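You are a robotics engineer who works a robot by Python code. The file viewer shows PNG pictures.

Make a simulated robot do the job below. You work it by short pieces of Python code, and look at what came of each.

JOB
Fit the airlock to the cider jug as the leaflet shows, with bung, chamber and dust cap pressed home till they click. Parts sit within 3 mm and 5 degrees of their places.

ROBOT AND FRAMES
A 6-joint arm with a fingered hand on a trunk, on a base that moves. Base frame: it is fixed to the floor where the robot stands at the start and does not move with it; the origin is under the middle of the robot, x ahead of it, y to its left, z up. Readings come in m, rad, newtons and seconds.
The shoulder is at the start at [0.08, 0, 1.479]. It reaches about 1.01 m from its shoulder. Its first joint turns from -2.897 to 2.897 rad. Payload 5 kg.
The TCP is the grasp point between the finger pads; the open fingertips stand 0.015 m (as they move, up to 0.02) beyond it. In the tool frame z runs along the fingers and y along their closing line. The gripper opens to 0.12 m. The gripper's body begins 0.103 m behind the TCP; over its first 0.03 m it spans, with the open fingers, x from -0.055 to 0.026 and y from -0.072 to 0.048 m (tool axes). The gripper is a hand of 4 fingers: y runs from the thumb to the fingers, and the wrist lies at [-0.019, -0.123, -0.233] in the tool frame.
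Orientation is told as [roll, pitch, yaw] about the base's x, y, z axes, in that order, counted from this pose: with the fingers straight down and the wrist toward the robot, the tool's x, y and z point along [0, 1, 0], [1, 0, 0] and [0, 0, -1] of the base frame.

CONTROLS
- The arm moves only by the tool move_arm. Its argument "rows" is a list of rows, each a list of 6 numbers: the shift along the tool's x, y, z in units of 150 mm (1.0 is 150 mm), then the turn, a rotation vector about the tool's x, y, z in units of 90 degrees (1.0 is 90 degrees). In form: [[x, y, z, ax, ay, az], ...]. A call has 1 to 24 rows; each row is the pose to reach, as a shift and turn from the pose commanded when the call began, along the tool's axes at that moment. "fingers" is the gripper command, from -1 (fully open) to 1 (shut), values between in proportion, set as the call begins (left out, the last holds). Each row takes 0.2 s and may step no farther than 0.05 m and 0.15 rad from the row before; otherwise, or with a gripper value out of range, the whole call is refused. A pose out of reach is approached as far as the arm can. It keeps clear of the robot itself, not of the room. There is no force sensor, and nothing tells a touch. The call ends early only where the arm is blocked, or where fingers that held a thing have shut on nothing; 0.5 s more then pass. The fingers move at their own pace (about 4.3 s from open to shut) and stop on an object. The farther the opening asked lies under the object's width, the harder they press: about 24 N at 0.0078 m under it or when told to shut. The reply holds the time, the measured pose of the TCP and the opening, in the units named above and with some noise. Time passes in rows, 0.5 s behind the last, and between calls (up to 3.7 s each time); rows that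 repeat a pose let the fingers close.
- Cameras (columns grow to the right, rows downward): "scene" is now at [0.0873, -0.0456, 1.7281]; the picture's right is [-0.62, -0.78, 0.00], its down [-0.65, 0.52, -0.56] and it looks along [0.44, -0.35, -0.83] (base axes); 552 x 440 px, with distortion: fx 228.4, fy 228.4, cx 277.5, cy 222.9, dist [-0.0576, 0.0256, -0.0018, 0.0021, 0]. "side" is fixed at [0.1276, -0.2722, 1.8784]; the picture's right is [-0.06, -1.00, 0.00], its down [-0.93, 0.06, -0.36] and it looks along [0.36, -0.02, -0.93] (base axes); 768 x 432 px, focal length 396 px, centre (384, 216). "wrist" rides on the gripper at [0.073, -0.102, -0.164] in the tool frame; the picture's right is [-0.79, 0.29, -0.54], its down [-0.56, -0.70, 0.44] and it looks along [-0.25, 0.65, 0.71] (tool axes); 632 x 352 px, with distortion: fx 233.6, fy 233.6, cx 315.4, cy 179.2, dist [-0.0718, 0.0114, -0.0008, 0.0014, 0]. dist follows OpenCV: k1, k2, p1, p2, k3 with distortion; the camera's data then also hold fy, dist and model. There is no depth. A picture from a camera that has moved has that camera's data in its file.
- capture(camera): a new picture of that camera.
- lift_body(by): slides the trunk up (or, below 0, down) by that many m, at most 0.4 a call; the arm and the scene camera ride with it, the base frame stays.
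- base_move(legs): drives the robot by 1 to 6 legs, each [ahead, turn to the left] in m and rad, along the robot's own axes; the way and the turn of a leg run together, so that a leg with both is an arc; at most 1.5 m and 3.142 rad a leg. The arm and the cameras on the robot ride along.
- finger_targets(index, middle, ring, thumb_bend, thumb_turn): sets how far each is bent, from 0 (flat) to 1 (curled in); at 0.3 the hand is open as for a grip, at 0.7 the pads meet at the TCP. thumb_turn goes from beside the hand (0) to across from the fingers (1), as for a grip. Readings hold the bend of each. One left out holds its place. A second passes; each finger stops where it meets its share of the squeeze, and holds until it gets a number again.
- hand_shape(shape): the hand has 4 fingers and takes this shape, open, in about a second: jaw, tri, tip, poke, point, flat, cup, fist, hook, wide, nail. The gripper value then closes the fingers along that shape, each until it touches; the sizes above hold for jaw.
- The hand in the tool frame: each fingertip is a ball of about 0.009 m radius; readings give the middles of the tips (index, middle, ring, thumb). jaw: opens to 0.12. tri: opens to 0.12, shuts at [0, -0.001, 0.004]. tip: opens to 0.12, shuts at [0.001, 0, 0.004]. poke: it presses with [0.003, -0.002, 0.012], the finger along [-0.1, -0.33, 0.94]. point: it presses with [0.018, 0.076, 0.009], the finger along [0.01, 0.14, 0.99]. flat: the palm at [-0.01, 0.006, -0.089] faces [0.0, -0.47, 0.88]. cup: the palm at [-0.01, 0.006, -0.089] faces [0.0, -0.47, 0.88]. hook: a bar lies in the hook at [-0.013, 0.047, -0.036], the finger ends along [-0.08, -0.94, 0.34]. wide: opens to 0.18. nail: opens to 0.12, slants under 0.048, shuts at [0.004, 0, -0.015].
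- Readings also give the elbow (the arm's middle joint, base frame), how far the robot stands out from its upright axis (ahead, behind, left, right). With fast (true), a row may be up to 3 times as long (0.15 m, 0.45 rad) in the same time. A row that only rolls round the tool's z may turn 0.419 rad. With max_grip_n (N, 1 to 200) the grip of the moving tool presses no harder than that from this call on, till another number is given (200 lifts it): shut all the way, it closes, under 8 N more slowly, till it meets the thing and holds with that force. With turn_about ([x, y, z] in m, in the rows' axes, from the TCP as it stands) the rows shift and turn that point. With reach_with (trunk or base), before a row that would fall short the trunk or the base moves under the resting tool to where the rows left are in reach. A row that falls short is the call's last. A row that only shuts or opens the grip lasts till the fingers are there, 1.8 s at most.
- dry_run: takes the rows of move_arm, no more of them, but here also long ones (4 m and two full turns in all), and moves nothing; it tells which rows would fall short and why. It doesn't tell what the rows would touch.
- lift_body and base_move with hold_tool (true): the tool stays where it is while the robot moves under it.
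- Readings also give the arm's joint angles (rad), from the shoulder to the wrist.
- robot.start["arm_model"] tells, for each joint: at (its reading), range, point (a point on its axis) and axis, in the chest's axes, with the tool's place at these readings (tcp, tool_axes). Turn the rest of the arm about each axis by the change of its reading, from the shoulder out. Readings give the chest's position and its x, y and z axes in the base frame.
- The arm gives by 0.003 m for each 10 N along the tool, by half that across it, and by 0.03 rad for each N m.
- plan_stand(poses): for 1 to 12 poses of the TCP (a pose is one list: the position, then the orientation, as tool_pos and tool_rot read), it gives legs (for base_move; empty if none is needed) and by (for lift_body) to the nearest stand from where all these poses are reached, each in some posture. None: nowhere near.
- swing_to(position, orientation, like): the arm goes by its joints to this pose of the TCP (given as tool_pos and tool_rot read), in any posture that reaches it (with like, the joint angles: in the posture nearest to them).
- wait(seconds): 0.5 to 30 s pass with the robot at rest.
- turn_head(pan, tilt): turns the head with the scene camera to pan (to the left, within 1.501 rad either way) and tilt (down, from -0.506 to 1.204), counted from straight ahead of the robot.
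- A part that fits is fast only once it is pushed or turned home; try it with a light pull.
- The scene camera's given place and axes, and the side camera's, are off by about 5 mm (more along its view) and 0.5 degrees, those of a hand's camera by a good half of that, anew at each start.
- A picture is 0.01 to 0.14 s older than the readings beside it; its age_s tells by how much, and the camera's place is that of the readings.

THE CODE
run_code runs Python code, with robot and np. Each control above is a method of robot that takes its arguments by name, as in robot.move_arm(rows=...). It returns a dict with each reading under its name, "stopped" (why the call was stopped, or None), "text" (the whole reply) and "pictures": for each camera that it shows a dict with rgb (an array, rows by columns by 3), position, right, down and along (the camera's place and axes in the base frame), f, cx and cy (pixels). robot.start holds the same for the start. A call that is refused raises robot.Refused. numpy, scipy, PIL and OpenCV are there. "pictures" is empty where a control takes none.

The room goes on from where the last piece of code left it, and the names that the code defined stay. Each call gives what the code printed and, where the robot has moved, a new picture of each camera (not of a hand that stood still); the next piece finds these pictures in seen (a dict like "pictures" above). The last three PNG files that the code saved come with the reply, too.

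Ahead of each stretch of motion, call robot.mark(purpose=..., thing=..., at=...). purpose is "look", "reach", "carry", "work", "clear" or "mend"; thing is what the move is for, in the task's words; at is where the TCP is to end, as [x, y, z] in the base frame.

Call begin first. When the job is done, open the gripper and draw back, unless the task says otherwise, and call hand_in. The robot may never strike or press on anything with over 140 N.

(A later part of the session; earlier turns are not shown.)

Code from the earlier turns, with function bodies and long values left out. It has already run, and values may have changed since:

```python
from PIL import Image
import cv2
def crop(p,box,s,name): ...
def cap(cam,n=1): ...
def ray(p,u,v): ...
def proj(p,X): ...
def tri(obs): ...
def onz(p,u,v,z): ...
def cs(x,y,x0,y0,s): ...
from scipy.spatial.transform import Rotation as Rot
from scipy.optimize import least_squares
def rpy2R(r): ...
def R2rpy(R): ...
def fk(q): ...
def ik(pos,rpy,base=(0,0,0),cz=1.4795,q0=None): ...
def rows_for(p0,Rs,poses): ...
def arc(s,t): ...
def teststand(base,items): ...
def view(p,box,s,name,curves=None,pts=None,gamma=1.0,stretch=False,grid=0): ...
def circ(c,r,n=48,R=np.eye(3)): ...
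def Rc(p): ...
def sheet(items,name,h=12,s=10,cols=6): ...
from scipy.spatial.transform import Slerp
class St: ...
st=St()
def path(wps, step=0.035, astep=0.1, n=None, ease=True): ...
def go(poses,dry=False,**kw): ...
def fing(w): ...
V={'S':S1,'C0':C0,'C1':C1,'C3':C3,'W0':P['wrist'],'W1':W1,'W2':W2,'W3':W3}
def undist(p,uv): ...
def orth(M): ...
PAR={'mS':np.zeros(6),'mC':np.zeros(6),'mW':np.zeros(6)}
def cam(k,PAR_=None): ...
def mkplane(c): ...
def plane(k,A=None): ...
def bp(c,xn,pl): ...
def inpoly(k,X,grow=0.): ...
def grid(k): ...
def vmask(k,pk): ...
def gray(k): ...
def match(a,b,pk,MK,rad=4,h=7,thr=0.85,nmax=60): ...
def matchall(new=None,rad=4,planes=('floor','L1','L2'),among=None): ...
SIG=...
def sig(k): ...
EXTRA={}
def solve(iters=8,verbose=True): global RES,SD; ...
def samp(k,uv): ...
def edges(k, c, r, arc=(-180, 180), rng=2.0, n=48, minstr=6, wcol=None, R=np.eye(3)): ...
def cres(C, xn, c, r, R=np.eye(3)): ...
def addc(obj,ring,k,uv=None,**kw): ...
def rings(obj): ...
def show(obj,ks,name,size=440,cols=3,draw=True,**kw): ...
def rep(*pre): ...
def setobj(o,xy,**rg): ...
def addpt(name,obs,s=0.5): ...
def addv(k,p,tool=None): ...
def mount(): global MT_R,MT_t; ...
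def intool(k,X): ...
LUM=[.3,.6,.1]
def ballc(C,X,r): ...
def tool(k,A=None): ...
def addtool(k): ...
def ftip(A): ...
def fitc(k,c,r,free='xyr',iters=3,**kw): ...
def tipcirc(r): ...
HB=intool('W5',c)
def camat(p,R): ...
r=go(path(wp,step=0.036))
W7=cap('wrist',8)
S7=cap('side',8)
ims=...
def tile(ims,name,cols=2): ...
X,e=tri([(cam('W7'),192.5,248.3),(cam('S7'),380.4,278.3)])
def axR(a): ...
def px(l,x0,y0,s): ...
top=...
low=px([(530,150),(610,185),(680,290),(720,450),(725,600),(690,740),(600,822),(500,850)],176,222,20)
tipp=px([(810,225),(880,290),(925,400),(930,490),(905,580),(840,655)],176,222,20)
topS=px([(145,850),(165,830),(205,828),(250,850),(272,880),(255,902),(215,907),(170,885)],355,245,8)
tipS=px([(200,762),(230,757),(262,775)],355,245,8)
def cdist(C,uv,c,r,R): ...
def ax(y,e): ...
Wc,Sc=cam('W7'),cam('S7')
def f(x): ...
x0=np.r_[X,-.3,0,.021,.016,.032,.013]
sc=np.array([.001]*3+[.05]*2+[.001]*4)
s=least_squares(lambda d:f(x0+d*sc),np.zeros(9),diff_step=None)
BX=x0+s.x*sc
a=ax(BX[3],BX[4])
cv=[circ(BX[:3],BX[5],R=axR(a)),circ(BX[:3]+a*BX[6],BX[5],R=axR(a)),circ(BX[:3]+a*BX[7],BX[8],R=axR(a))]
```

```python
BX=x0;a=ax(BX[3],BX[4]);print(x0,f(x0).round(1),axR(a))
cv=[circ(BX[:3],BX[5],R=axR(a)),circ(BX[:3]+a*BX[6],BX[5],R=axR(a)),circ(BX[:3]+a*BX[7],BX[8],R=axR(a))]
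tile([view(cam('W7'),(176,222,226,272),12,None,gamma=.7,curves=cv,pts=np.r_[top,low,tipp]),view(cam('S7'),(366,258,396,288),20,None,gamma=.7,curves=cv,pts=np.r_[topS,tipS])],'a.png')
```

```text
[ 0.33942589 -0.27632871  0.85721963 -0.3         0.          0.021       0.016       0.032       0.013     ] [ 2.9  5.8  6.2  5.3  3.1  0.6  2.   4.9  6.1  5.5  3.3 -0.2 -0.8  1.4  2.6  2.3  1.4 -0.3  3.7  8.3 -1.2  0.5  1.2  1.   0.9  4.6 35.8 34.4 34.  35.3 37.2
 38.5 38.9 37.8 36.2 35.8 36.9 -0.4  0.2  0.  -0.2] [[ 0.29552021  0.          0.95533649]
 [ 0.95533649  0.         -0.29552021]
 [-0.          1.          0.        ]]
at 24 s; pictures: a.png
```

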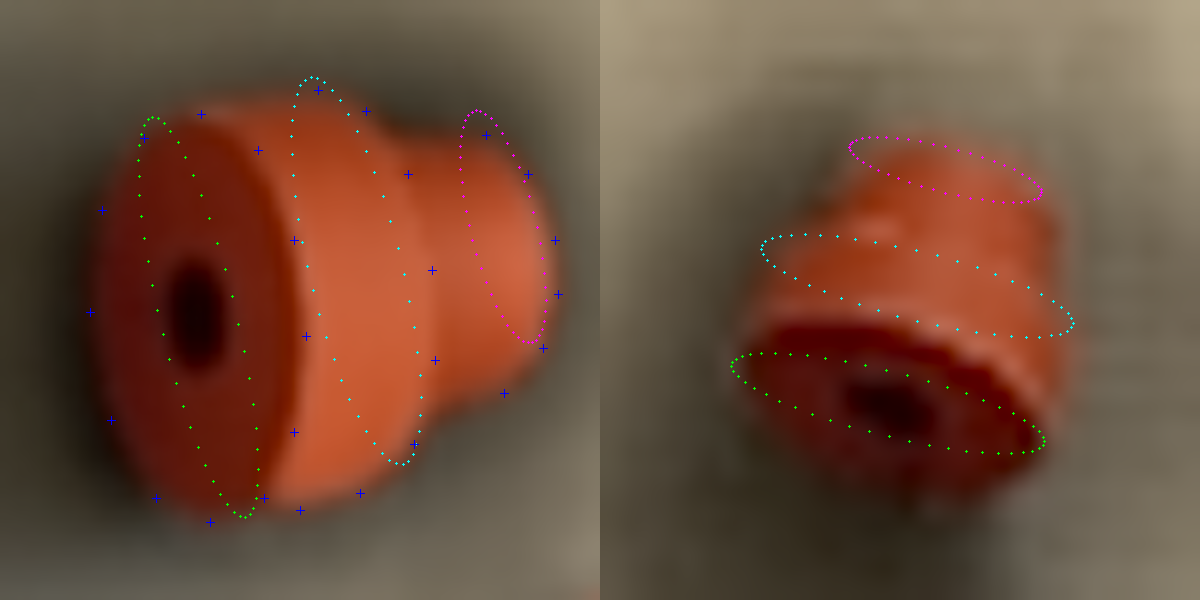

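```python
topS[:,1]-=75;tipS[:,1]-=75;x0[4]=-.3
s=least_squares(lambda d:f(x0+d*sc),np.zeros(9));BX=x0+s.x*sc;print(BX.round(4),s.fun.round(1))
a=ax(BX[3],BX[4])
cv=[circ(BX[:3],BX[5],R=axR(a)),circ(BX[:3]+a*BX[6],BX[5],R=axR(a)),circ(BX[:3]+a*BX[7],BX[8],R=axR(a))]
for c in cv: print(c[:,2].min())
tile([view(cam('W7'),(176,222,226,272),12,None,gamma=.7,curves=cv),view(cam('S7'),(366,258,396,288),20,None,gamma=.7,curves=cv)],'a.png')
# the earlier grip, with the upright model drawn over it
C=cam('W5');tp,R=tool('W5');tips=tp+np.array(V['W5']['log']['fingertips'])@R.T;c=tp+R@HB
cv=[circ(c,BX[5]),circ(c-[0,0,BX[6]],BX[5]),circ(c-[0,0,BX[7]],BX[8])]+[ballc(C,X,.009) for X in tips[[0,1,3]]]
tile([view(C,(275,185,345,275),9,None,gamma=.5,curves=cv),view(C,(275,185,345,275),9,None,gamma=.7,stretch=True)],'b.png')
print(V['W5']['log']['text'])
```

```text
[ 0.3389 -0.2765  0.8596 -0.3657 -0.341   0.0213  0.0138  0.0332  0.0143] [-0.6 -0.1 -0.3 -0.2 -0.2 -0.1 -0.6 -0.2 -0.   0.2  0.1 -0.5  0.3  0.3  0.1 -0.   0.2  0.4 -0.2  1.4  0.5 -0.   0.1  0.1 -0.3 -0.4 -0.2 -0.1  0.1  0.1  0.3
  0.2  0.3 -0.1 -0.1  0.1 -0.1 -0.4  0.1  0.2 -0.2]
0.8394943960116611
0.8348689721567564
0.8349718951988091
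clock: 21.9
tool_pos: [0.3437, -0.2502, 0.8666]
tool_rot: [0.001, -0.002, 0.445]
gripper_width: 0.031
shape: tri
bend: [0.61, 0.62, 0.99, 0.58, 1.0]
fingertips: [[0.0124, 0.0231, 0.0052], [-0.0108, 0.0223, 0.0041], [-0.0335, -0.0084, -0.0719], [0.0005, -0.0284, 0.0035]]
joint angles: [-0.948, -0.195, 0.0, 1.96, -0.244, -1.162, 0.407]
elbow: [0.0078, -0.5699, 1.0719]
joints allow a turn about the tool's z of: [1.396, -2.269]
trunk travel left (down, up): [-0.758, 0.082]
robot x, y, heading: [-0.0421, -0.5305, -0.125]
stands out: [0.418, 0.296, 0.378, 0.338]
chest position: [-0.0422, -0.5302, 1.4788]
chest axes: [[0.9923, -0.1237, -0.0001], [0.1237, 0.9923, -0.0001], [0.0001, 0.0001, 1.0]]
head pan, tilt: [-0.674, 0.977]
at 24 s; pictures: a.png, b.png
```

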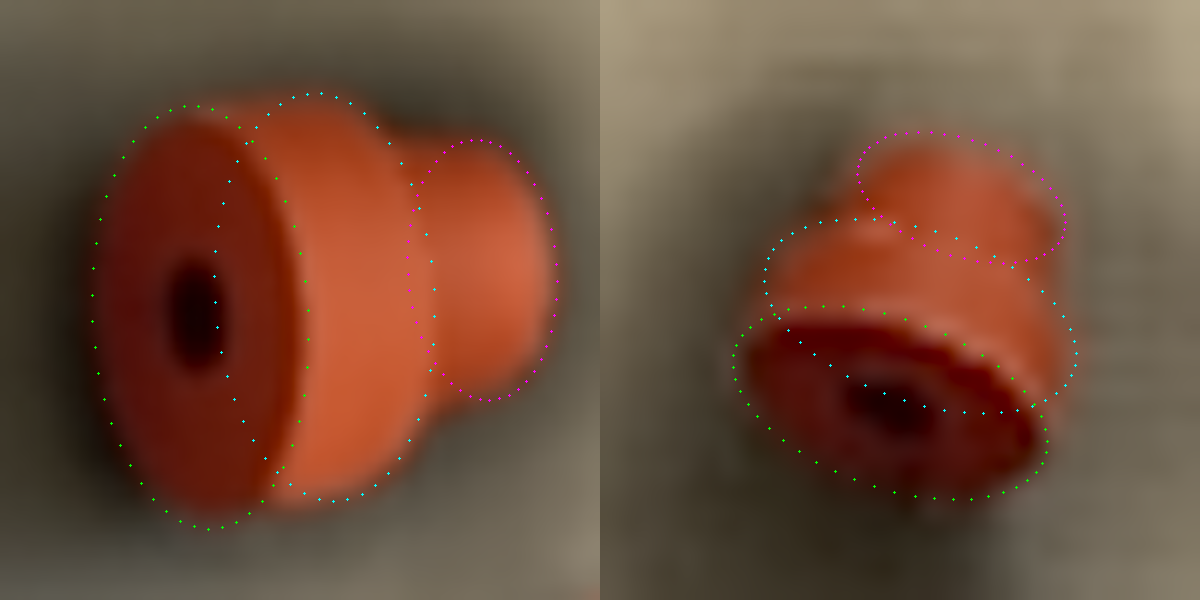

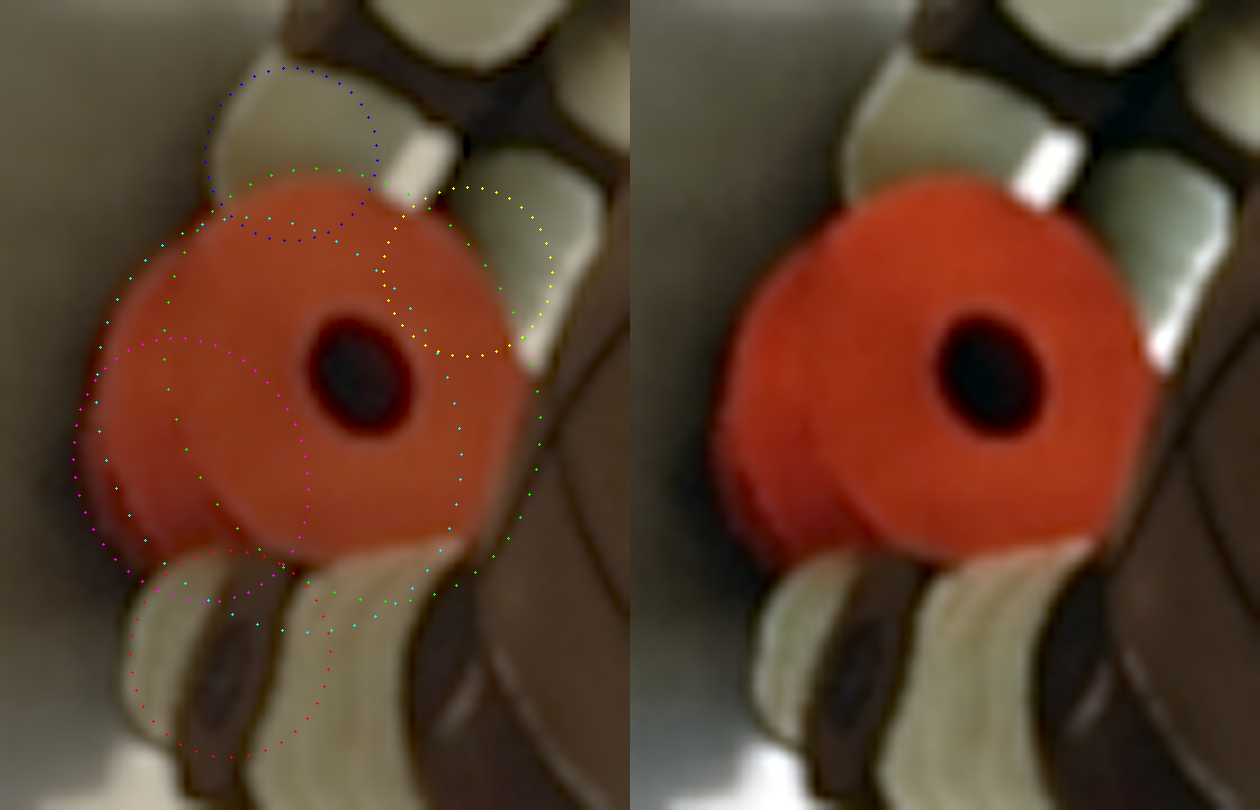

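```python
a=ax(BX[3],BX[4]);u=np.cross([0,0,1],a);u/=np.linalg.norm(u)
Rg=np.array([np.cross(u,a),u,a]).T;print(Rg,R2rpy(Rg))
pg=BX[:3]+a*0.0025
ppre=pg-a*0.045+[0,0,0.012]
Rmid=Slerp([0,1],Rot.from_matrix([st.R,Rg]))(0.65).as_matrix()
pp=path([([0.325,-0.285,0.95],Rmid),(ppre,Rg)],astep=0.1)
print(len(pp),go(pp,dry=True));print(go(pp+[(pg,Rg)],dry=True))
BASE=(-0.0423,-0.5303,-0.124);q=np.array(r['joint angles'])
for p,R in pp[::2]+[(pg,Rg)]:
    q,e,pts=ik(p,R2rpy(R),BASE,1.4788,q);print(p.round(3),q.round(2),round(e,4),'elbow',pts[3].round(3),'wrist',pts[5].round(3),'cam',(p+R@MT_t).round(3))
```

```text
[[-0.31230801  0.35760139  0.88010508]
 [ 0.11958973  0.93387432 -0.33701194]
 [-0.94242347 -0.         -0.33442188]] [-1.2298046   0.          1.20509815]
16 every row is in reach
fingertips at the last pose, as now bent (base frame): [[0.304, -0.257, 0.873], [0.312, -0.258, 0.894], [0.251, -0.253, 0.938], [0.301, -0.273, 0.884]]
every row is in reach
fingertips at the last pose, as now bent (base frame): [[0.344, -0.272, 0.846], [0.352, -0.273, 0.867], [0.291, -0.268, 0.911], [0.341, -0.288, 0.857]]
[ 0.389 -0.332  1.012] [-0.65 -0.13  0.    2.34 -0.06 -1.55  0.02] 0.0 elbow [ 0.025 -0.547  1.07 ] wrist [ 0.281 -0.399  1.243] cam [ 0.259 -0.309  1.171]
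[ 0.376 -0.324  1.005] [-0.77 -0.18  0.    2.35 -0.2  -1.47  0.  ] 0.0 elbow [ 0.009 -0.561  1.071] wrist [ 0.25  -0.378  1.231] cam [ 0.23  -0.296  1.149]
[ 0.361 -0.313  0.994] [-0.94 -0.24  0.    2.33 -0.38 -1.37  0.01] 0.0 elbow [-0.004 -0.584  1.074] wrist [ 0.212 -0.355  1.208] cam [ 0.196 -0.284  1.115]
[ 0.345 -0.302  0.978] [-1.12 -0.29  0.    2.26 -0.6  -1.28  0.05] 0.0 elbow [-0.007 -0.608  1.078] wrist [ 0.171 -0.333  1.175] cam [ 0.163 -0.276  1.072]
[ 0.331 -0.29   0.959] [-1.29 -0.33  0.    2.16 -0.82 -1.22  0.11] 0.0 elbow [-0.    -0.627  1.081] wrist [ 0.133 -0.316  1.133] cam [ 0.135 -0.274  1.023]
[ 0.319 -0.28   0.939] [-1.43 -0.34  0.    2.03 -1.02 -1.18  0.17] 0.0 elbow [ 0.011 -0.635  1.082] wrist [ 0.101 -0.305  1.086] cam [ 0.115 -0.277  0.973]
[ 0.31  -0.271  0.915] [-1.53 -0.33  0.    1.89 -1.18 -1.16  0.22] 0.0 elbow [ 0.021 -0.635  1.081] wrist [ 0.078 -0.301  1.038] cam [ 0.104 -0.283  0.924]
[ 0.304 -0.264  0.894] [-1.59 -0.32  0.    1.76 -1.31 -1.15  0.27] 0.0 elbow [ 0.027 -0.63   1.08 ] wrist [ 0.063 -0.3    0.997] cam [ 0.099 -0.291  0.885]
[ 0.341 -0.277  0.859] [-1.43 -0.31  0.    1.62 -1.42 -0.96  0.34] 0.0 elbow [ 0.014 -0.624  1.079] wrist [ 0.098 -0.316  0.955] cam [ 0.138 -0.309  0.844]
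at 24 s; pictures: scene, wrist, side
```

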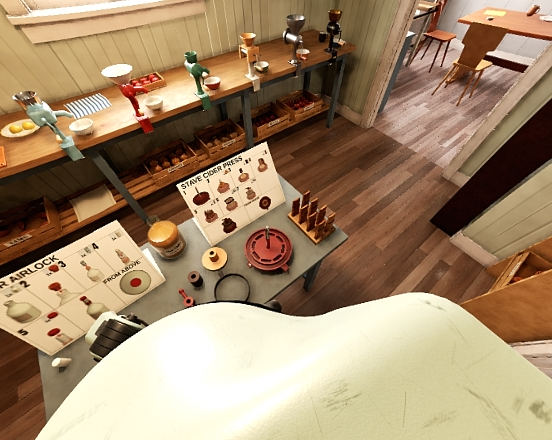

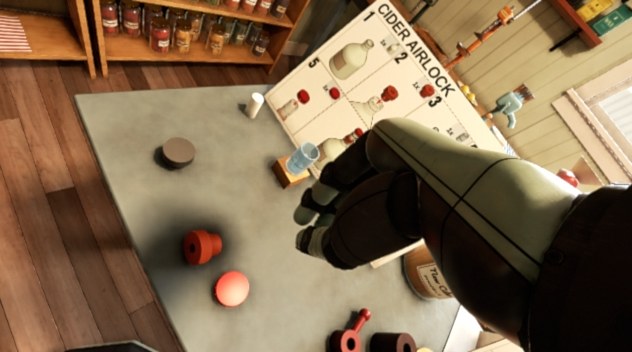

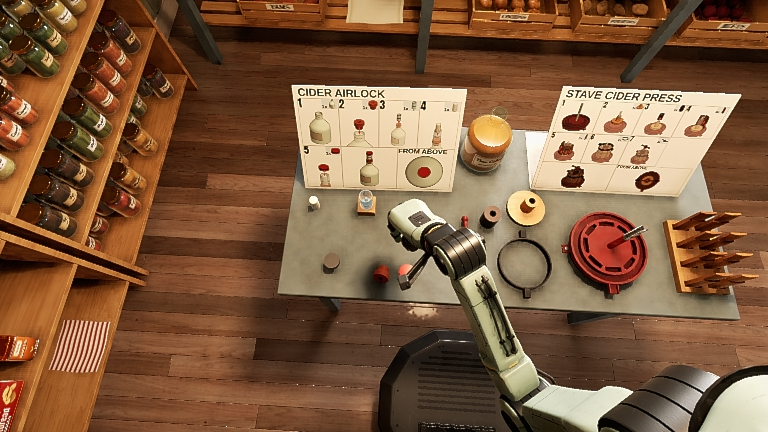

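```python
robot.mark(purpose="mend",thing="bung that slipped and lies on its side",at=[float(x) for x in pg])
r=go(pp,fingers=fing(0.058),max_grip_n=6)
addv('W8',cap('wrist',8));addv('S8',cap('side',8));addtool('W8')
tile([view(V['W8'],(240,160,360,290),6,None,gamma=.7),view(V['S8'],(350,240,420,318),10,None,gamma=.7)],'a.png')
```

```text
stopped None | cmd [ 0.3015 -0.2622  0.8858] [-1.23   0.     1.205] | meas [0.3011, -0.2633, 0.887] [-1.231, 0.003, 1.208] | d mm [-0.4 -1.1  1.2] | w 0.0565 t 27.7
  tips [[0.0107, 0.0376, 0.0049], [-0.012, 0.0379, 0.0046], [-0.0332, -0.0089, -0.0654], [-0.0013, -0.0393, 0.004]] q [-1.604, -0.312, 0.0, 1.71, -1.351, -1.14, 0.279] chest [-0.0431, -0.5301, 1.4788]
at 28 s; pictures: scene, wrist, side, a.png
```

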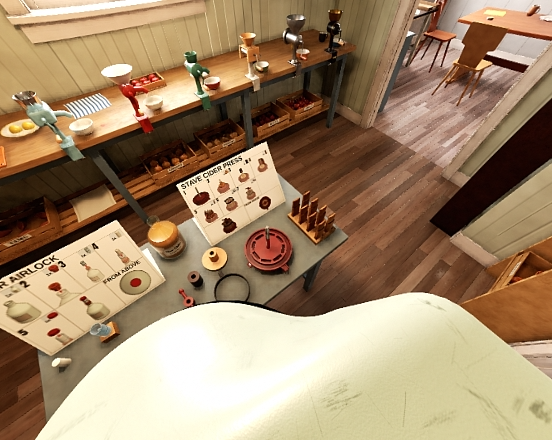

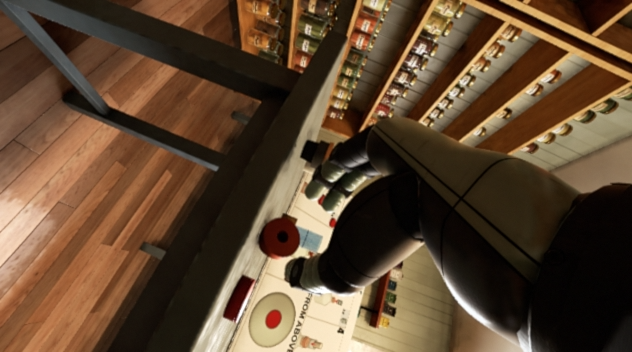

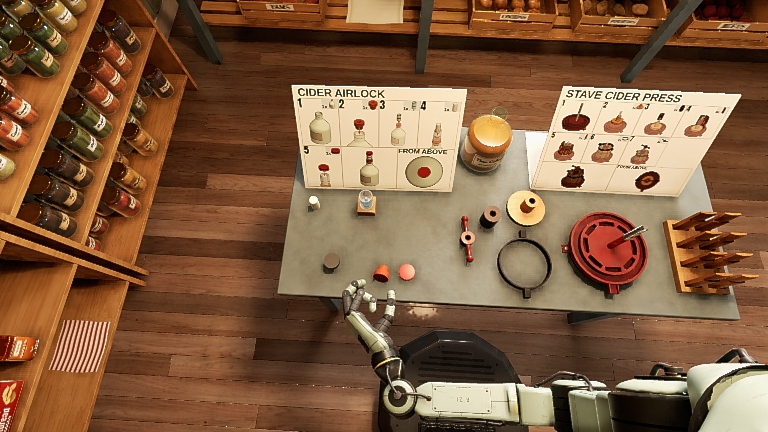

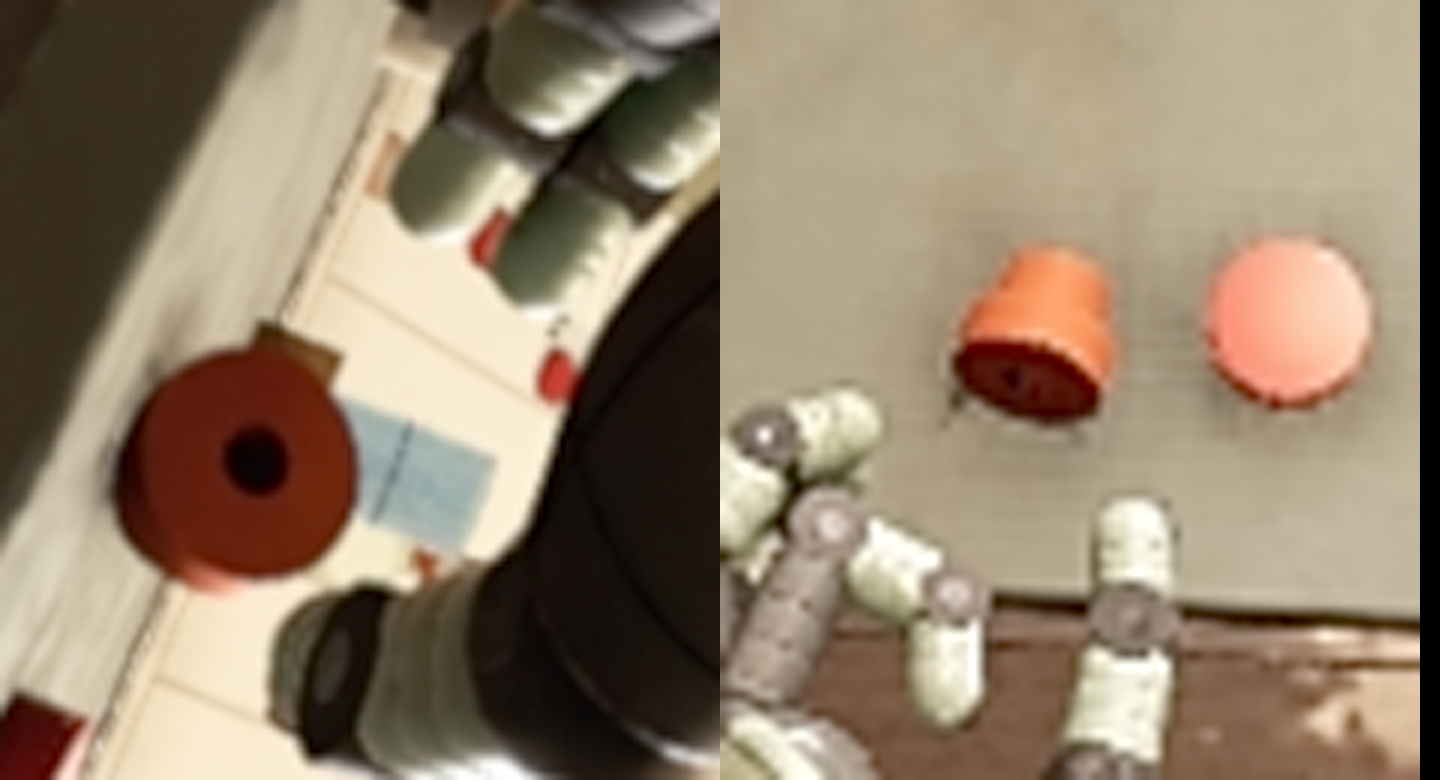

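```python
PAR['ptable'][0]=0
matchall(new=['W8'],rad=3,among=['S','W2','W3','W4','W5','W7','C3','W1','W0'])
solve(4,False);print({k:v for k,v in RES.items() if 'W8' in k});rep('m','dW8')
view(V['S8'],(335,255,425,375),9,'a.png',gamma=.7)
tile([view(V['W8'],(215,270,265,328),11,None,gamma=.6),view(V['W8'],(290,125,340,183),11,None,gamma=.5)],'b.png')
view(V['W8'],(254,208,328,266),16,'c.png',gamma=.6)
```

```text
{('W2', 'W8', 'floor'): (22, 0.12), ('W8', 'S', 'floor'): (10, 0.25), ('tool', 'W8'): (6, 0.93)}
mS [-0.6  0.4 -3.7 -3.1  0.6 -0.3] +- [0.8 0.8 1.1 0.6 0.6 0.6]
mC [ -4.    2.5   4.2   5.2   1.4 -10. ] +- [0.9 0.9 1.2 1.  0.9 0.9]
mW [ 0.4 -1.2 -2.1 -3.6  0.1  1.6] +- [0.4 0.5 0.9 0.7 0.6 0.6]
dW8 [ 0.2  0.8 -0.2 -0.1  0.  -0.6] +- [0.4 0.4 0.4 0.7 0.7 0.7]
at 28 s; pictures: a.png, b.png, c.png
```

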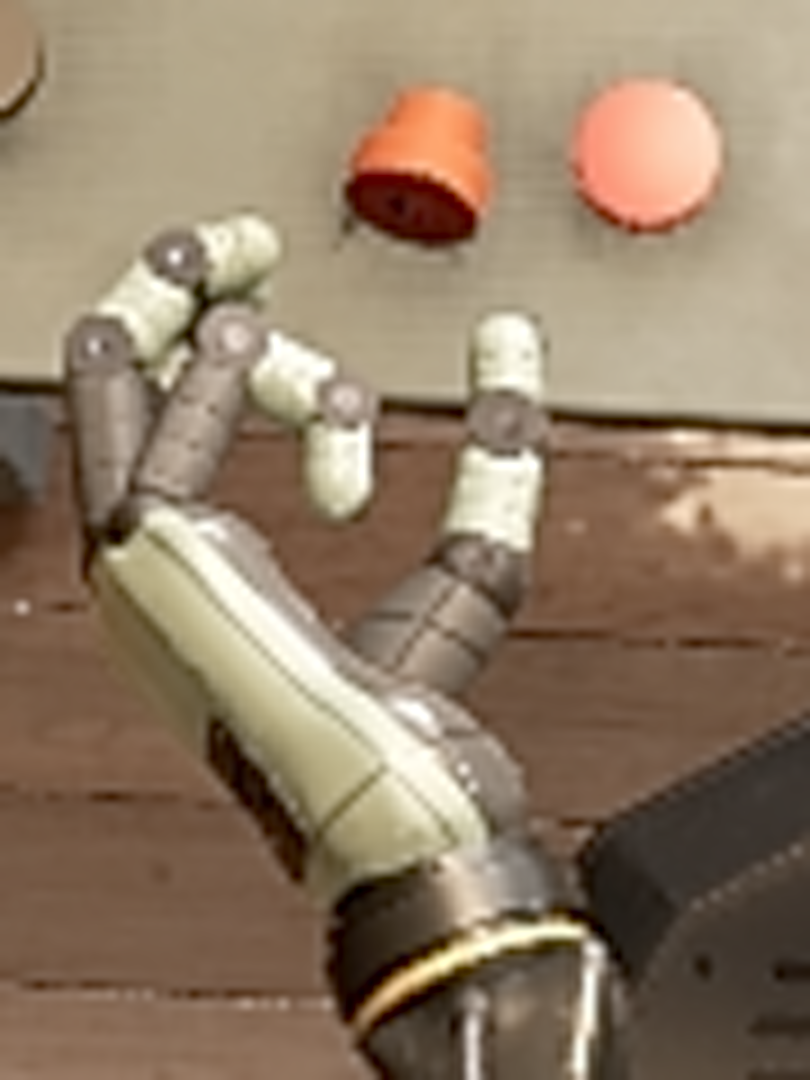

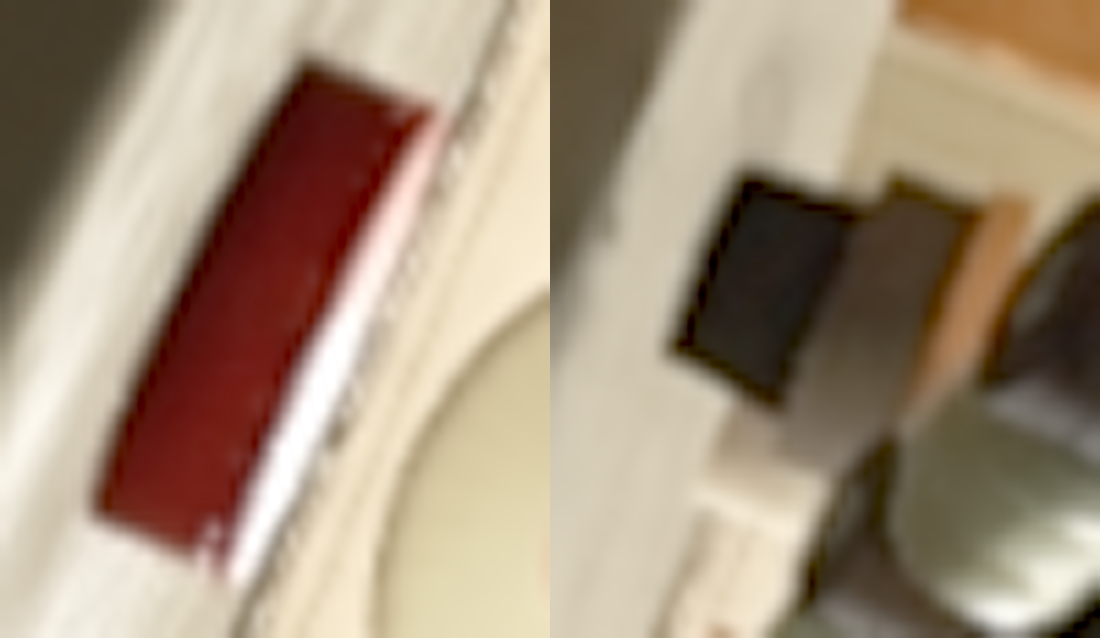

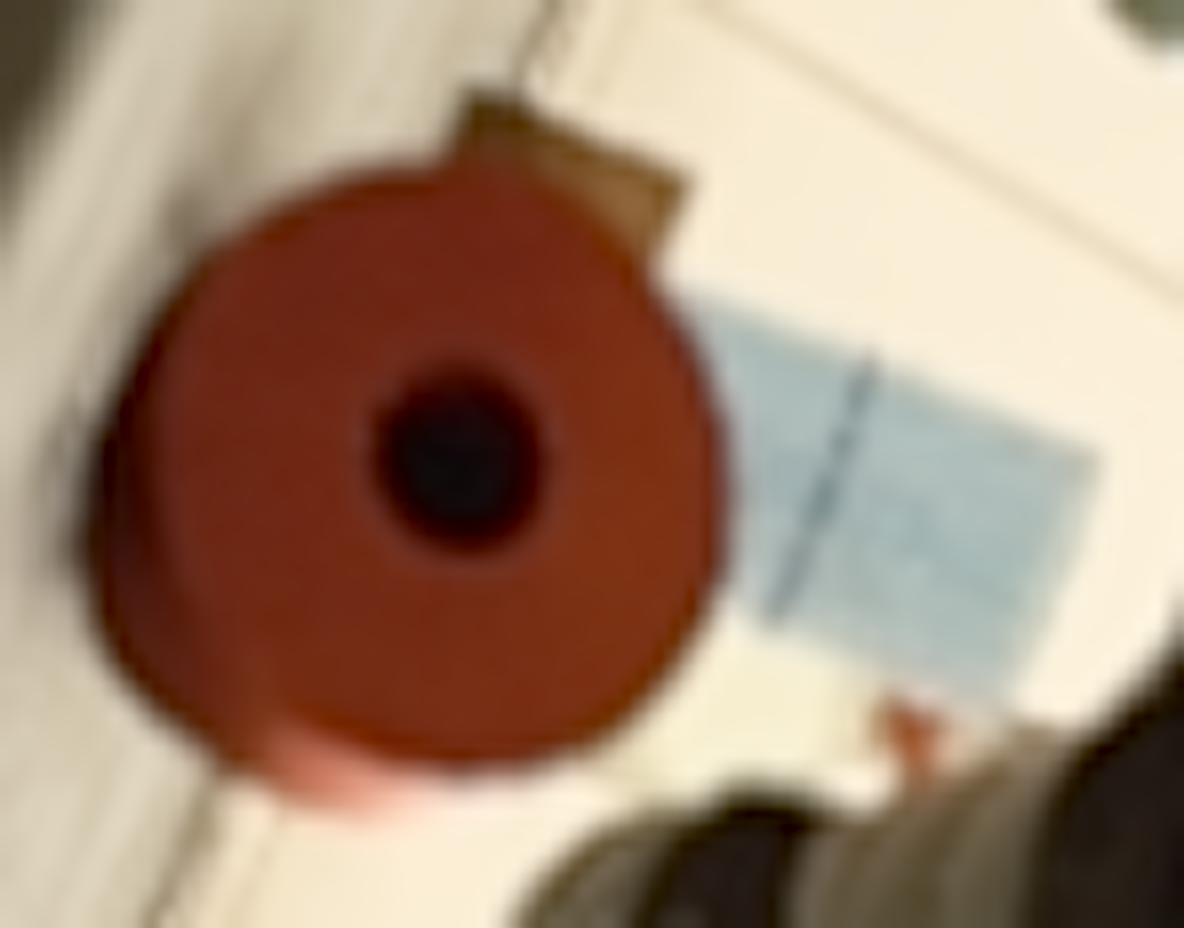

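```python
def blob(k,uv,h,sign=-1,ch=None):
    g=gray(k) if ch is None else V[k]['rgbf']@np.array(ch)
    uv=np.array(uv,float)
    for it in range(3):
        s=8;Q=cv2.resize(cv2.getRectSubPix(g.astype(np.float32),(2*h+1,2*h+1),(float(uv[0]-.5),float(uv[1]-.5))),None,fx=s,fy=s,interpolation=cv2.INTER_CUBIC)*sign
        n=Q.shape[0];b=np.median(np.r_[Q[0],Q[-1],Q[:,0],Q[:,-1]]);m=(Q>(b+Q[n//2-4:n//2+4,n//2-4:n//2+4].mean())/2).astype(np.uint8)
        _,lab=cv2.connectedComponents(m);yy,xx=np.nonzero(lab==lab[n//2,n//2]);uv=uv+(np.array([xx.mean(),yy.mean()])+.5-n/2)/s
    return uv
o={'S':blob('S',(424,172),9),'W2':blob('W2',(71,248),15),'W8':blob('W8',(273,319),12),'C3':blob('C3',(135,283),6),'C0':blob('C0',(268.5,207.5),5)}
print(o);addpt('dot',o,s=0.3)
addpt('lying',{'W7':blob('W7',(192.5,248.3),6),'W8':blob('W8',(283,236.7),9),'S7':(380.4,278.3)},s=0.4)
PAR['osolid_bot']=np.array([.836,.0145]);PAR['ocap_low']=np.array([.836,.021]);PAR['osolid_low']=np.array([.856,.021])
for k in list(EXTRA):
    if k[:2] in [('solid','low'),('bung','low')]:EXTRA.pop(k)
solve(4,False)
for it in range(3):
    addc('cap','low','W8',arc=(-60,60),wcol=[-.3,-.6,-.1],rng=3);addc('cap','top','W8',arc=(-60,60),wcol=LUM,rng=3)
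    addc('solid','bot','W8',arc=(-50,50),wcol=[-.3,-.6,-.1],rng=3);addc('solid','top','W8',arc=(-50,50),wcol=LUM,rng=2)
    EXTRA['same']=(['ocap_low','ocap_top','osolid_bot'],lambda A:np.array([A['ocap_low'][1]-A['ocap_top'][1],A['osolid_bot'][1]-.0143])*1000,1,.3)
    solve(3,False)
rep('o','m','dW8','x');print({k:v for k,v in RES.items() if 'W8' in k})
C=cam('W8');cv=[circ([*PAR['o'+o],PAR[f'o{o}_{g}'][0]],PAR[f'o{o}_{g}'][1]) for o in ['cap','solid'] for g in rings(o)]
tile([view(C,(215,270,265,328),11,None,gamma=.6,curves=cv),view(C,(290,125,340,183),11,None,gamma=.5,curves=cv)],'b.png')
c=PAR['xlying'];cv=[circ(c,.021,R=axR(a)),circ(c+a*.014,.021,R=axR(a)),circ(c+a*.034,BX[8],R=axR(a))]
tile([view(C,(254,208,310,266),10,None,gamma=.6,curves=cv),view(cam('W7'),(176,222,226,272),11,None,gamma=.7,curves=cv),view(cam('S8'),(366,258,396,288),18,None,gamma=.7,curves=cv)],'c.png',3)
print(intool('W8',c),tool('W8')[0]-st.p,tool('W8')[1].T@a)
```

```text
{'S': array([423.91810543, 172.33554166]), 'W2': array([ 70.84852933, 249.02923668]), 'W8': array([273.55385547, 319.01635985]), 'C3': array([135.64103115, 282.75743055]), 'C0': array([268.61371091, 207.89275914])}
mS [-0.8  0.4 -4.3 -3.   0.7 -0.4] +- [0.7 0.8 0.9 0.6 0.5 0.6]
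mC [ -4.1   2.4   3.4   5.3   1.4 -10.1] +- [0.9 0.9 1.  0.9 0.9 0.9]
mW [ 0.5 -1.5 -2.7 -3.8  0.3  1.5] +- [0.4 0.4 0.7 0.7 0.6 0.6]
obung [ 341.5 -249.3] +- [0.6 0.4]
obung_top [870.3  20.4] +- [1.  0.3]
obung_hole [870.9   6. ] +- [1.  0.3]
ocap [ 352.9 -346.8] +- [0.4 0.4]
ocap_top [853.5  20.8] +- [0.5 0.3]
osolid [ 391.  -151.6] +- [0.5 0.4]
osolid_top [871.5  20.5] +- [0.6 0.3]
ofloat [ 559.7 -106.9] +- [0.7 0.5]
ofloat_top [886.2  11.4] +- [0.7 0.4]
ojug [ 696.2 -597.9] +- [0.7 0.5]
ojug_cider [967.5  48. ] +- [1.3 0.4]
ojug_base [840.  65.] +- [1000. 1000.]
obung_low [854.9  20. ] +- [1000. 1000.]
ocap_low [836.3  20.8] +- [0.7 0.4]
osolid_low [856.  21.] +- [1000. 1000.]
xTFL [319.7  -6.5 841.4] +- [1.4 2.7 3.4]
dW8 [ 0.1  0.7 -0.2 -0.2  0.  -0.6] +- [0.4 0.4 0.4 0.7 0.7 0.7]
xdot [ 617.6 -413.5  899.9] +- [0.6 0.5 0.8]
xlying [ 337.9 -276.7  862.9] +- [0.6 0.5 0.6]
osolid_bot [836.   14.3] +- [1000.     0.3]
{('W2', 'W8', 'floor'): (22, 0.12), ('W8', 'S', 'floor'): (10, 0.31), ('tool', 'W8'): (6, 0.95), ('x', 'dot', 'W8'): (2, 0.04), ('x', 'lying', 'W8'): (2, 0.06), ('cap', 'low', 'W8'): (4, 1.04), ('cap', 'top', 'W8'): (16, 0.06), ('solid', 'top', 'W8'): (2, 1.62)}
[ 0.00862942 -0.00051369  0.04502404] [-0.00038142  0.00015105  0.00029862] [ 0.0006563  -0.00120696  0.99999906]
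at 28 s; pictures: b.png, c.png
```

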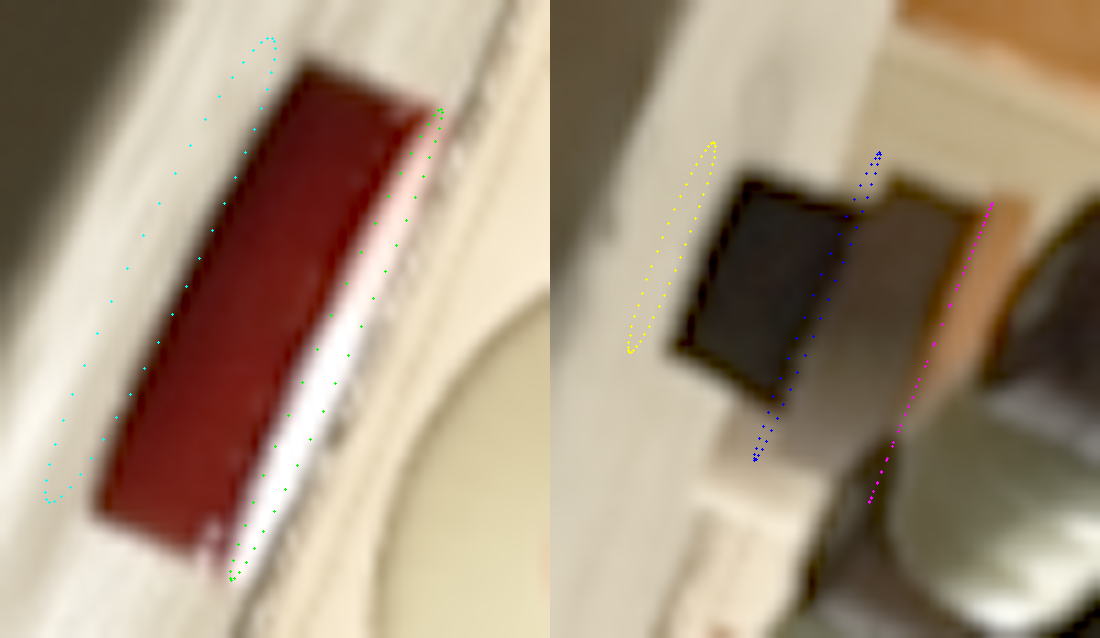

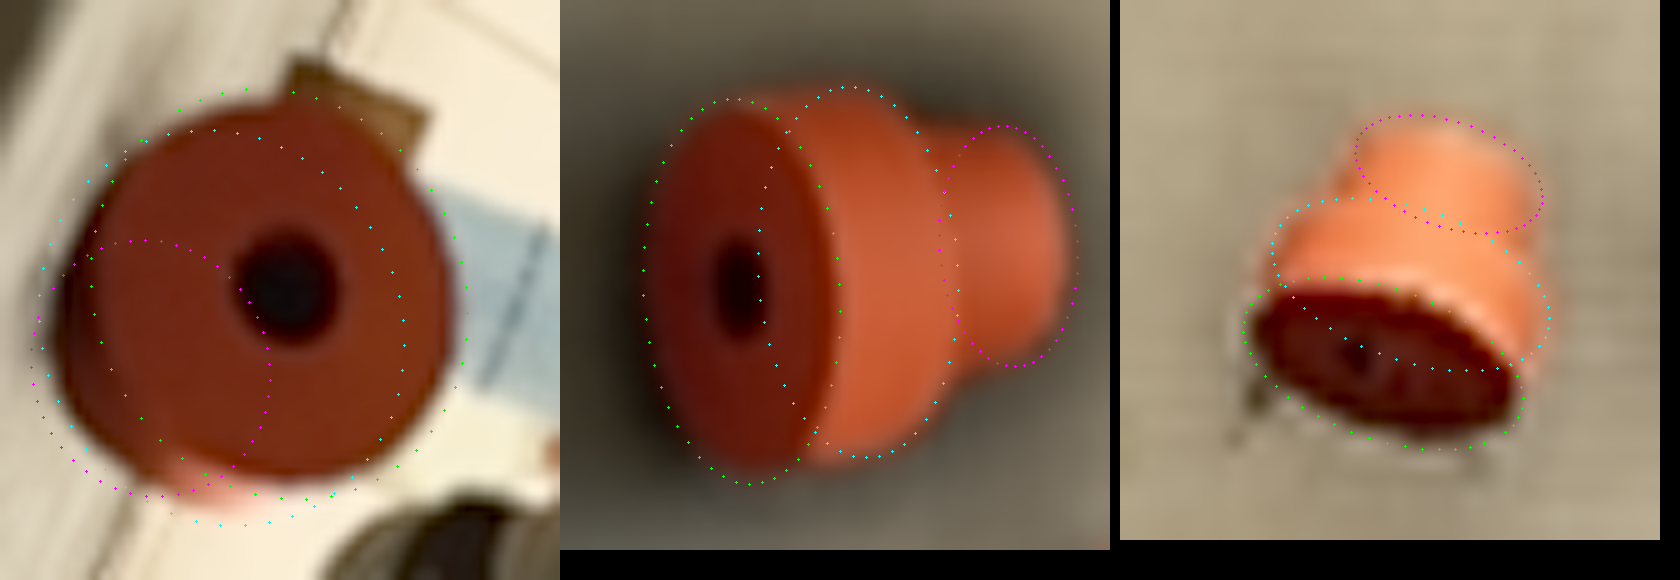

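```python
for k in [('solid','top','W8'),('cap','low','W8'),('solid','bot','W8')]: EXTRA.pop(k,None)
PAR['ocap_low']=np.array([.8415,.0205]);PAR['osolid_bot']=np.array([.8415,.0135])
EXTRA['same']=(['ocap_low','ocap_top','osolid_bot'],lambda A:np.array([A['ocap_low'][1]-A['ocap_top'][1],A['osolid_bot'][1]-.0135])*1000,1,.3)
for it in range(2):
    addc('cap','low','W8',arc=(-60,60),wcol=[-.3,-.6,-.1],rng=2);addc('solid','bot','W8',arc=(-50,50),wcol=[-.3,-.6,-.1],rng=2);solve(3,False)
rep('ocap','osolid','xlying')
c0=PAR['xlying'].copy();x0=np.r_[c0,BX[3],BX[4],.020,.012,.030,.0135]
for it in range(3):
    a=ax(x0[3],x0[4]);R=axR(a);c=x0[:3];E=[]
    for k,j,arc,w in [('W8',0,[(-180,-95),(95,180)],1),('W8',0,(-80,80),.5),('W8',1,(-85,85),1),('W7',0,(-80,80),1),('W7',1,[(-85,-50),(50,85)],.7),('W7',2,(-85,85),.7),('S8',0,(-180,180),.7),('S8',2,(-80,80),.3)]:
        E.append((cam(k),j,w,edges(k,c+a*[0,x0[6],x0[7]][j],[x0[5],x0[5],x0[8]][j],arc=arc,R=R,minstr=3,rng=1.8)))
    def f(x):
        a=ax(x[3],x[4]);R=axR(a)
        return np.concatenate([w*cdist(C,uv,x[:3]+a*[0,x[6],x[7]][j],[x[5],x[5],x[8]][j],R) for C,j,w,uv in E if len(uv)]+[(x[:3]-c0)*4000])
    s=least_squares(lambda d:f(x0+d*sc),np.zeros(9),loss='soft_l1',f_scale=.3);x0=x0+s.x*sc;print(x0.round(4),np.median(np.abs(s.fun)))
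BX=x0;a=ax(BX[3],BX[4]);c=BX[:3]
cv=[circ(c,BX[5],R=axR(a)),circ(c+a*BX[6],BX[5],R=axR(a)),circ(c+a*BX[7],BX[8],R=axR(a))];print([q[:,2].min() for q in cv])
tile([view(cam('W8'),(254,208,310,266),10,None,gamma=.6,curves=cv),view(cam('W7'),(176,222,226,272),11,None,gamma=.7,curves=cv),view(cam('S8'),(366,258,396,288),18,None,gamma=.7,curves=cv)],'c.png',3)
```

```text
ocap [ 352.9 -346.8] +- [0.4 0.4]
ocap_top [853.4  20.8] +- [0.5 0.3]
osolid [ 391.  -151.6] +- [0.5 0.4]
osolid_top [871.5  20.5] +- [0.6 0.3]
ocap_low [840.3  20.8] +- [0.6 0.4]
osolid_low [856.  21.] +- [1000. 1000.]
xlying [ 337.9 -276.7  862.9] +- [0.6 0.5 0.6]
osolid_bot [840.4  13.5] +- [0.7 0.3]
[ 0.3379 -0.2767  0.8629 -0.3403 -0.348   0.0201  0.0141  0.0323  0.0136] 0.08562261206749008
[ 0.338  -0.2767  0.8629 -0.3364 -0.3465  0.0201  0.0146  0.0331  0.0131] 0.07471827668224568
[ 0.338  -0.2767  0.8629 -0.3359 -0.3459  0.0201  0.0147  0.0331  0.013 ] 0.07811783748799314
[np.float64(0.8440463063011404), np.float64(0.8390647815194399), np.float64(0.839460688456189)]
at 28 s; pictures: c.png
```

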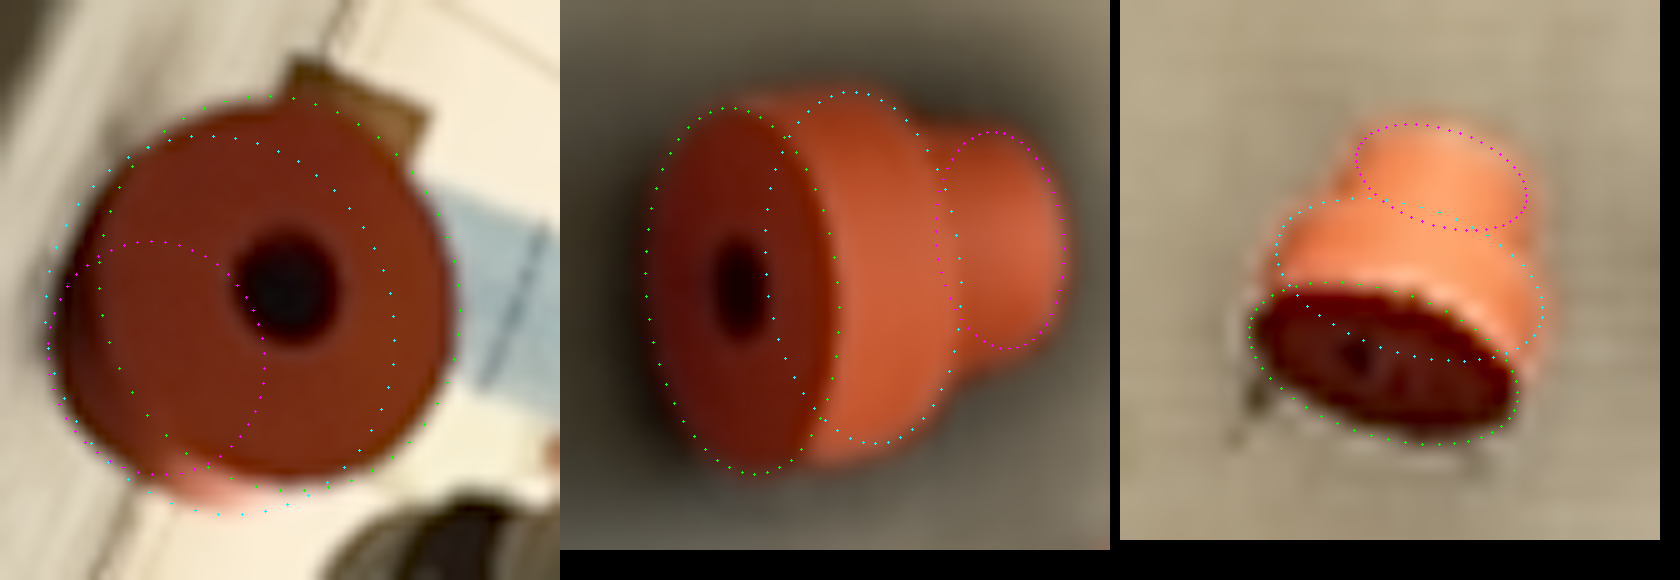

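```python
u=np.cross([0,0,1],a);u/=np.linalg.norm(u);Rg=np.array([np.cross(u,a),u,a]).T
off=tool('W8')[0]-st.p
pg=c+Rg@[-0.0002,0.0008,0.0015]-off
robot.mark(purpose="mend",thing="bung that slipped and lies on its side",at=[float(x) for x in pg])
r=go(path([(pg-a*0.018+[0,0,0.002],Rg),(pg,Rg)],step=0.012))
r=go([(st.p,st.R)],fingers=1,max_grip_n=6);print(tipcirc(r),r['bend'])
addv('W9',cap('wrist',8));addv('S9',cap('side',8));addtool('W9')
tile([view(V['W9'],(265,170,360,280),7,None,gamma=.6),view(V['S9'],(350,245,420,315),11,None,gamma=.7)],'a.png')
```

```text
stopped None | cmd [ 0.34   -0.2766  0.8623] [-1.225  0.     1.235] | meas [0.3402, -0.2771, 0.8615] [-1.229, 0.001, 1.231] | d mm [ 0.2 -0.5 -0.8] | w 0.0565 t 29.1
  tips [[0.0107, 0.0376, 0.0049], [-0.012, 0.0379, 0.0046], [-0.0332, -0.0089, -0.0654], [-0.0013, -0.0393, 0.004]] q [-1.419, -0.325, 0.0, 1.644, -1.415, -0.925, 0.323] chest [-0.0432, -0.5304, 1.4787]
stopped None | cmd [ 0.34   -0.2766  0.8623] [-1.225  0.     1.235] | meas [0.34, -0.277, 0.8616] [-1.229, 0.001, 1.231] | d mm [-0.  -0.4 -0.7] | w 0.0313 t 30.8
  tips [[0.0107, 0.0249, 0.0048], [-0.011, 0.0261, 0.0047], [-0.0331, -0.0094, -0.0727], [0.0006, -0.0275, 0.0039]] q [-1.421, -0.326, 0.0, 1.646, -1.415, -0.925, 0.323] chest [-0.0432, -0.5304, 1.4787]
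[-1.6  0.1 27.7] [0.59, 0.58, 0.99, 0.6, 1.0]
at 31 s; pictures: scene, wrist, side, a.png
```

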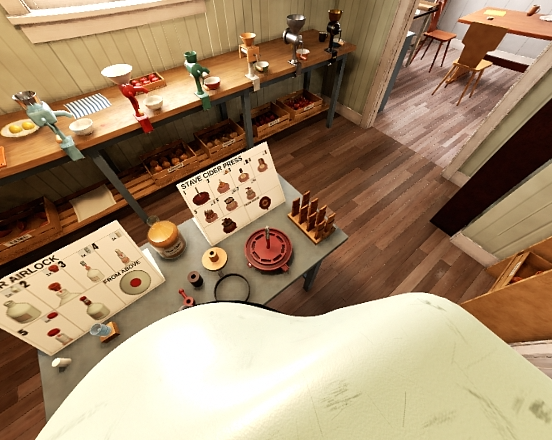

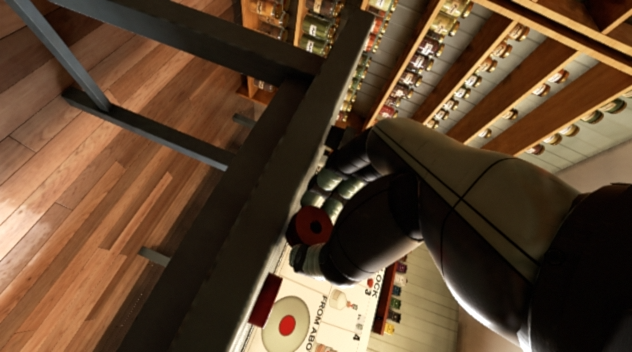

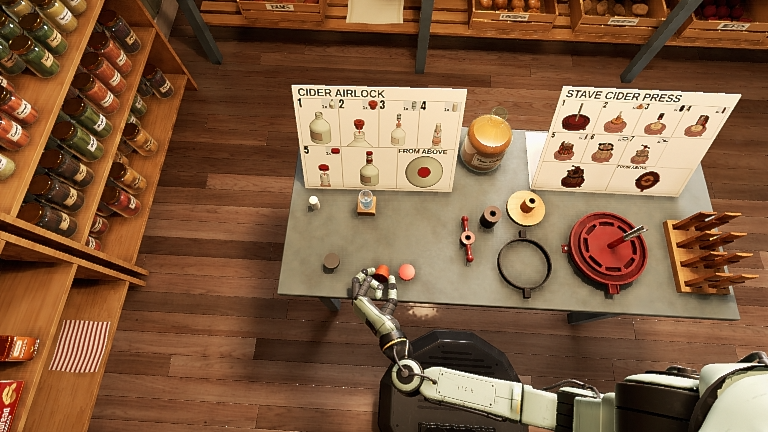

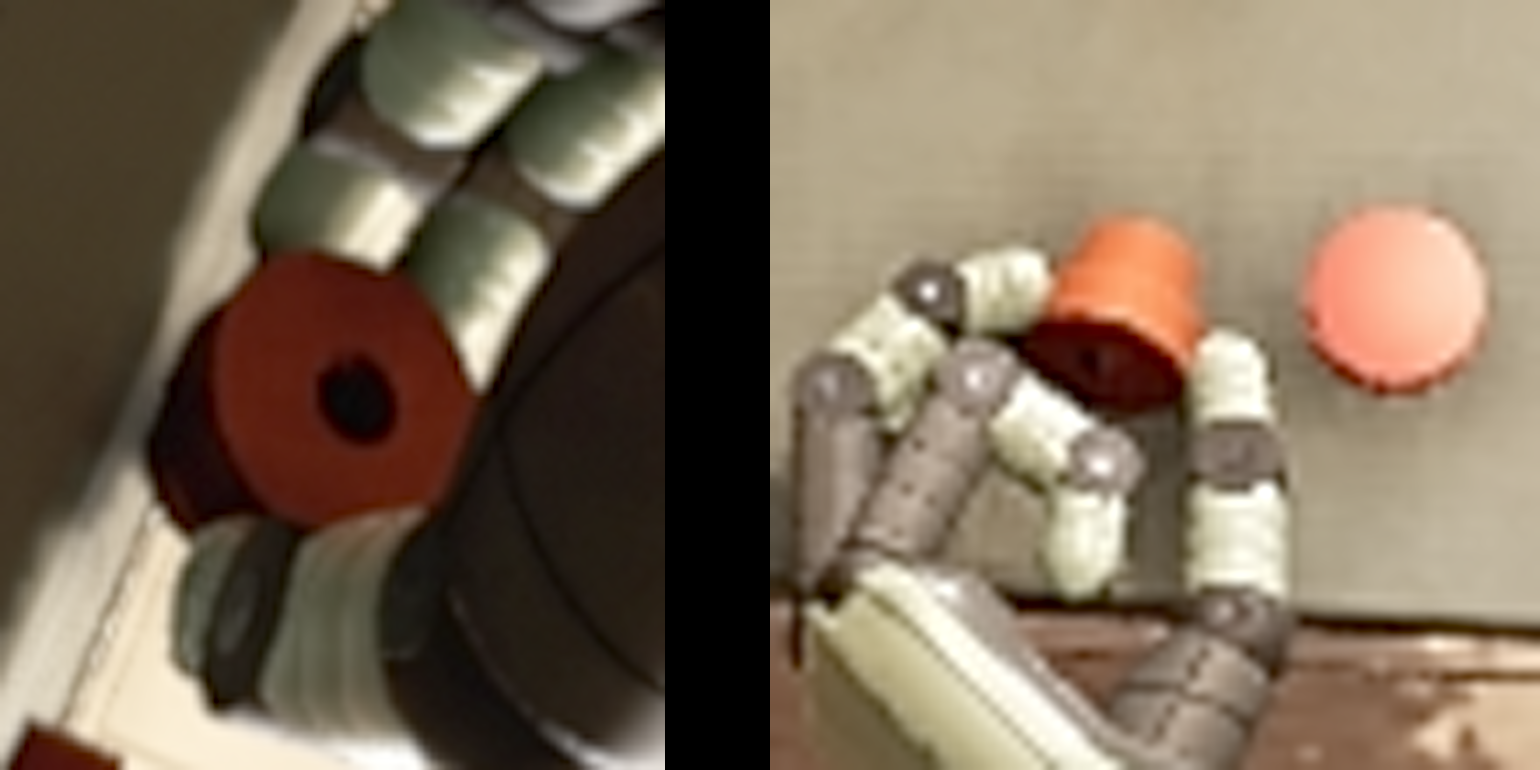

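```python
robot.mark(purpose="mend",thing="bung, lifted gently to check the grip",at=[float(x) for x in st.p+[0,0,.012]])
r=go(path([(st.p+[0,0,0.012],st.R)],n=4));print(tipcirc(r),r['bend'])
addv('W10',cap('wrist',8));addv('S10',cap('side',8));addtool('W10')
for k in ['W9','W10']: print(blob(k,(316,227),10))
tile([view(V['W10'],(265,170,360,280),7,None,gamma=.6),view(V['S10'],(350,245,420,315),11,None,gamma=.7)],'a.png')
```

```text
stopped None | cmd [ 0.34   -0.2766  0.8743] [-1.225  0.     1.235] | meas [0.3401, -0.277, 0.8747] [-1.226, 0.003, 1.232] | d mm [ 0.1 -0.4  0.4] | w 0.0312 t 31.9
  tips [[0.0107, 0.0249, 0.0048], [-0.011, 0.0261, 0.0047], [-0.0334, -0.0046, -0.0785], [0.0006, -0.0275, 0.0039]] q [-1.419, -0.335, 0.0, 1.689, -1.388, -0.93, 0.278] chest [-0.0432, -0.5304, 1.4787]
[-1.6  0.1 27.7] [0.59, 0.58, 1.0, 0.6, 1.0]
[316.00929916 227.21202048]
[316.03545959 227.20102421]
at 32 s; pictures: scene, wrist, side, a.png
```

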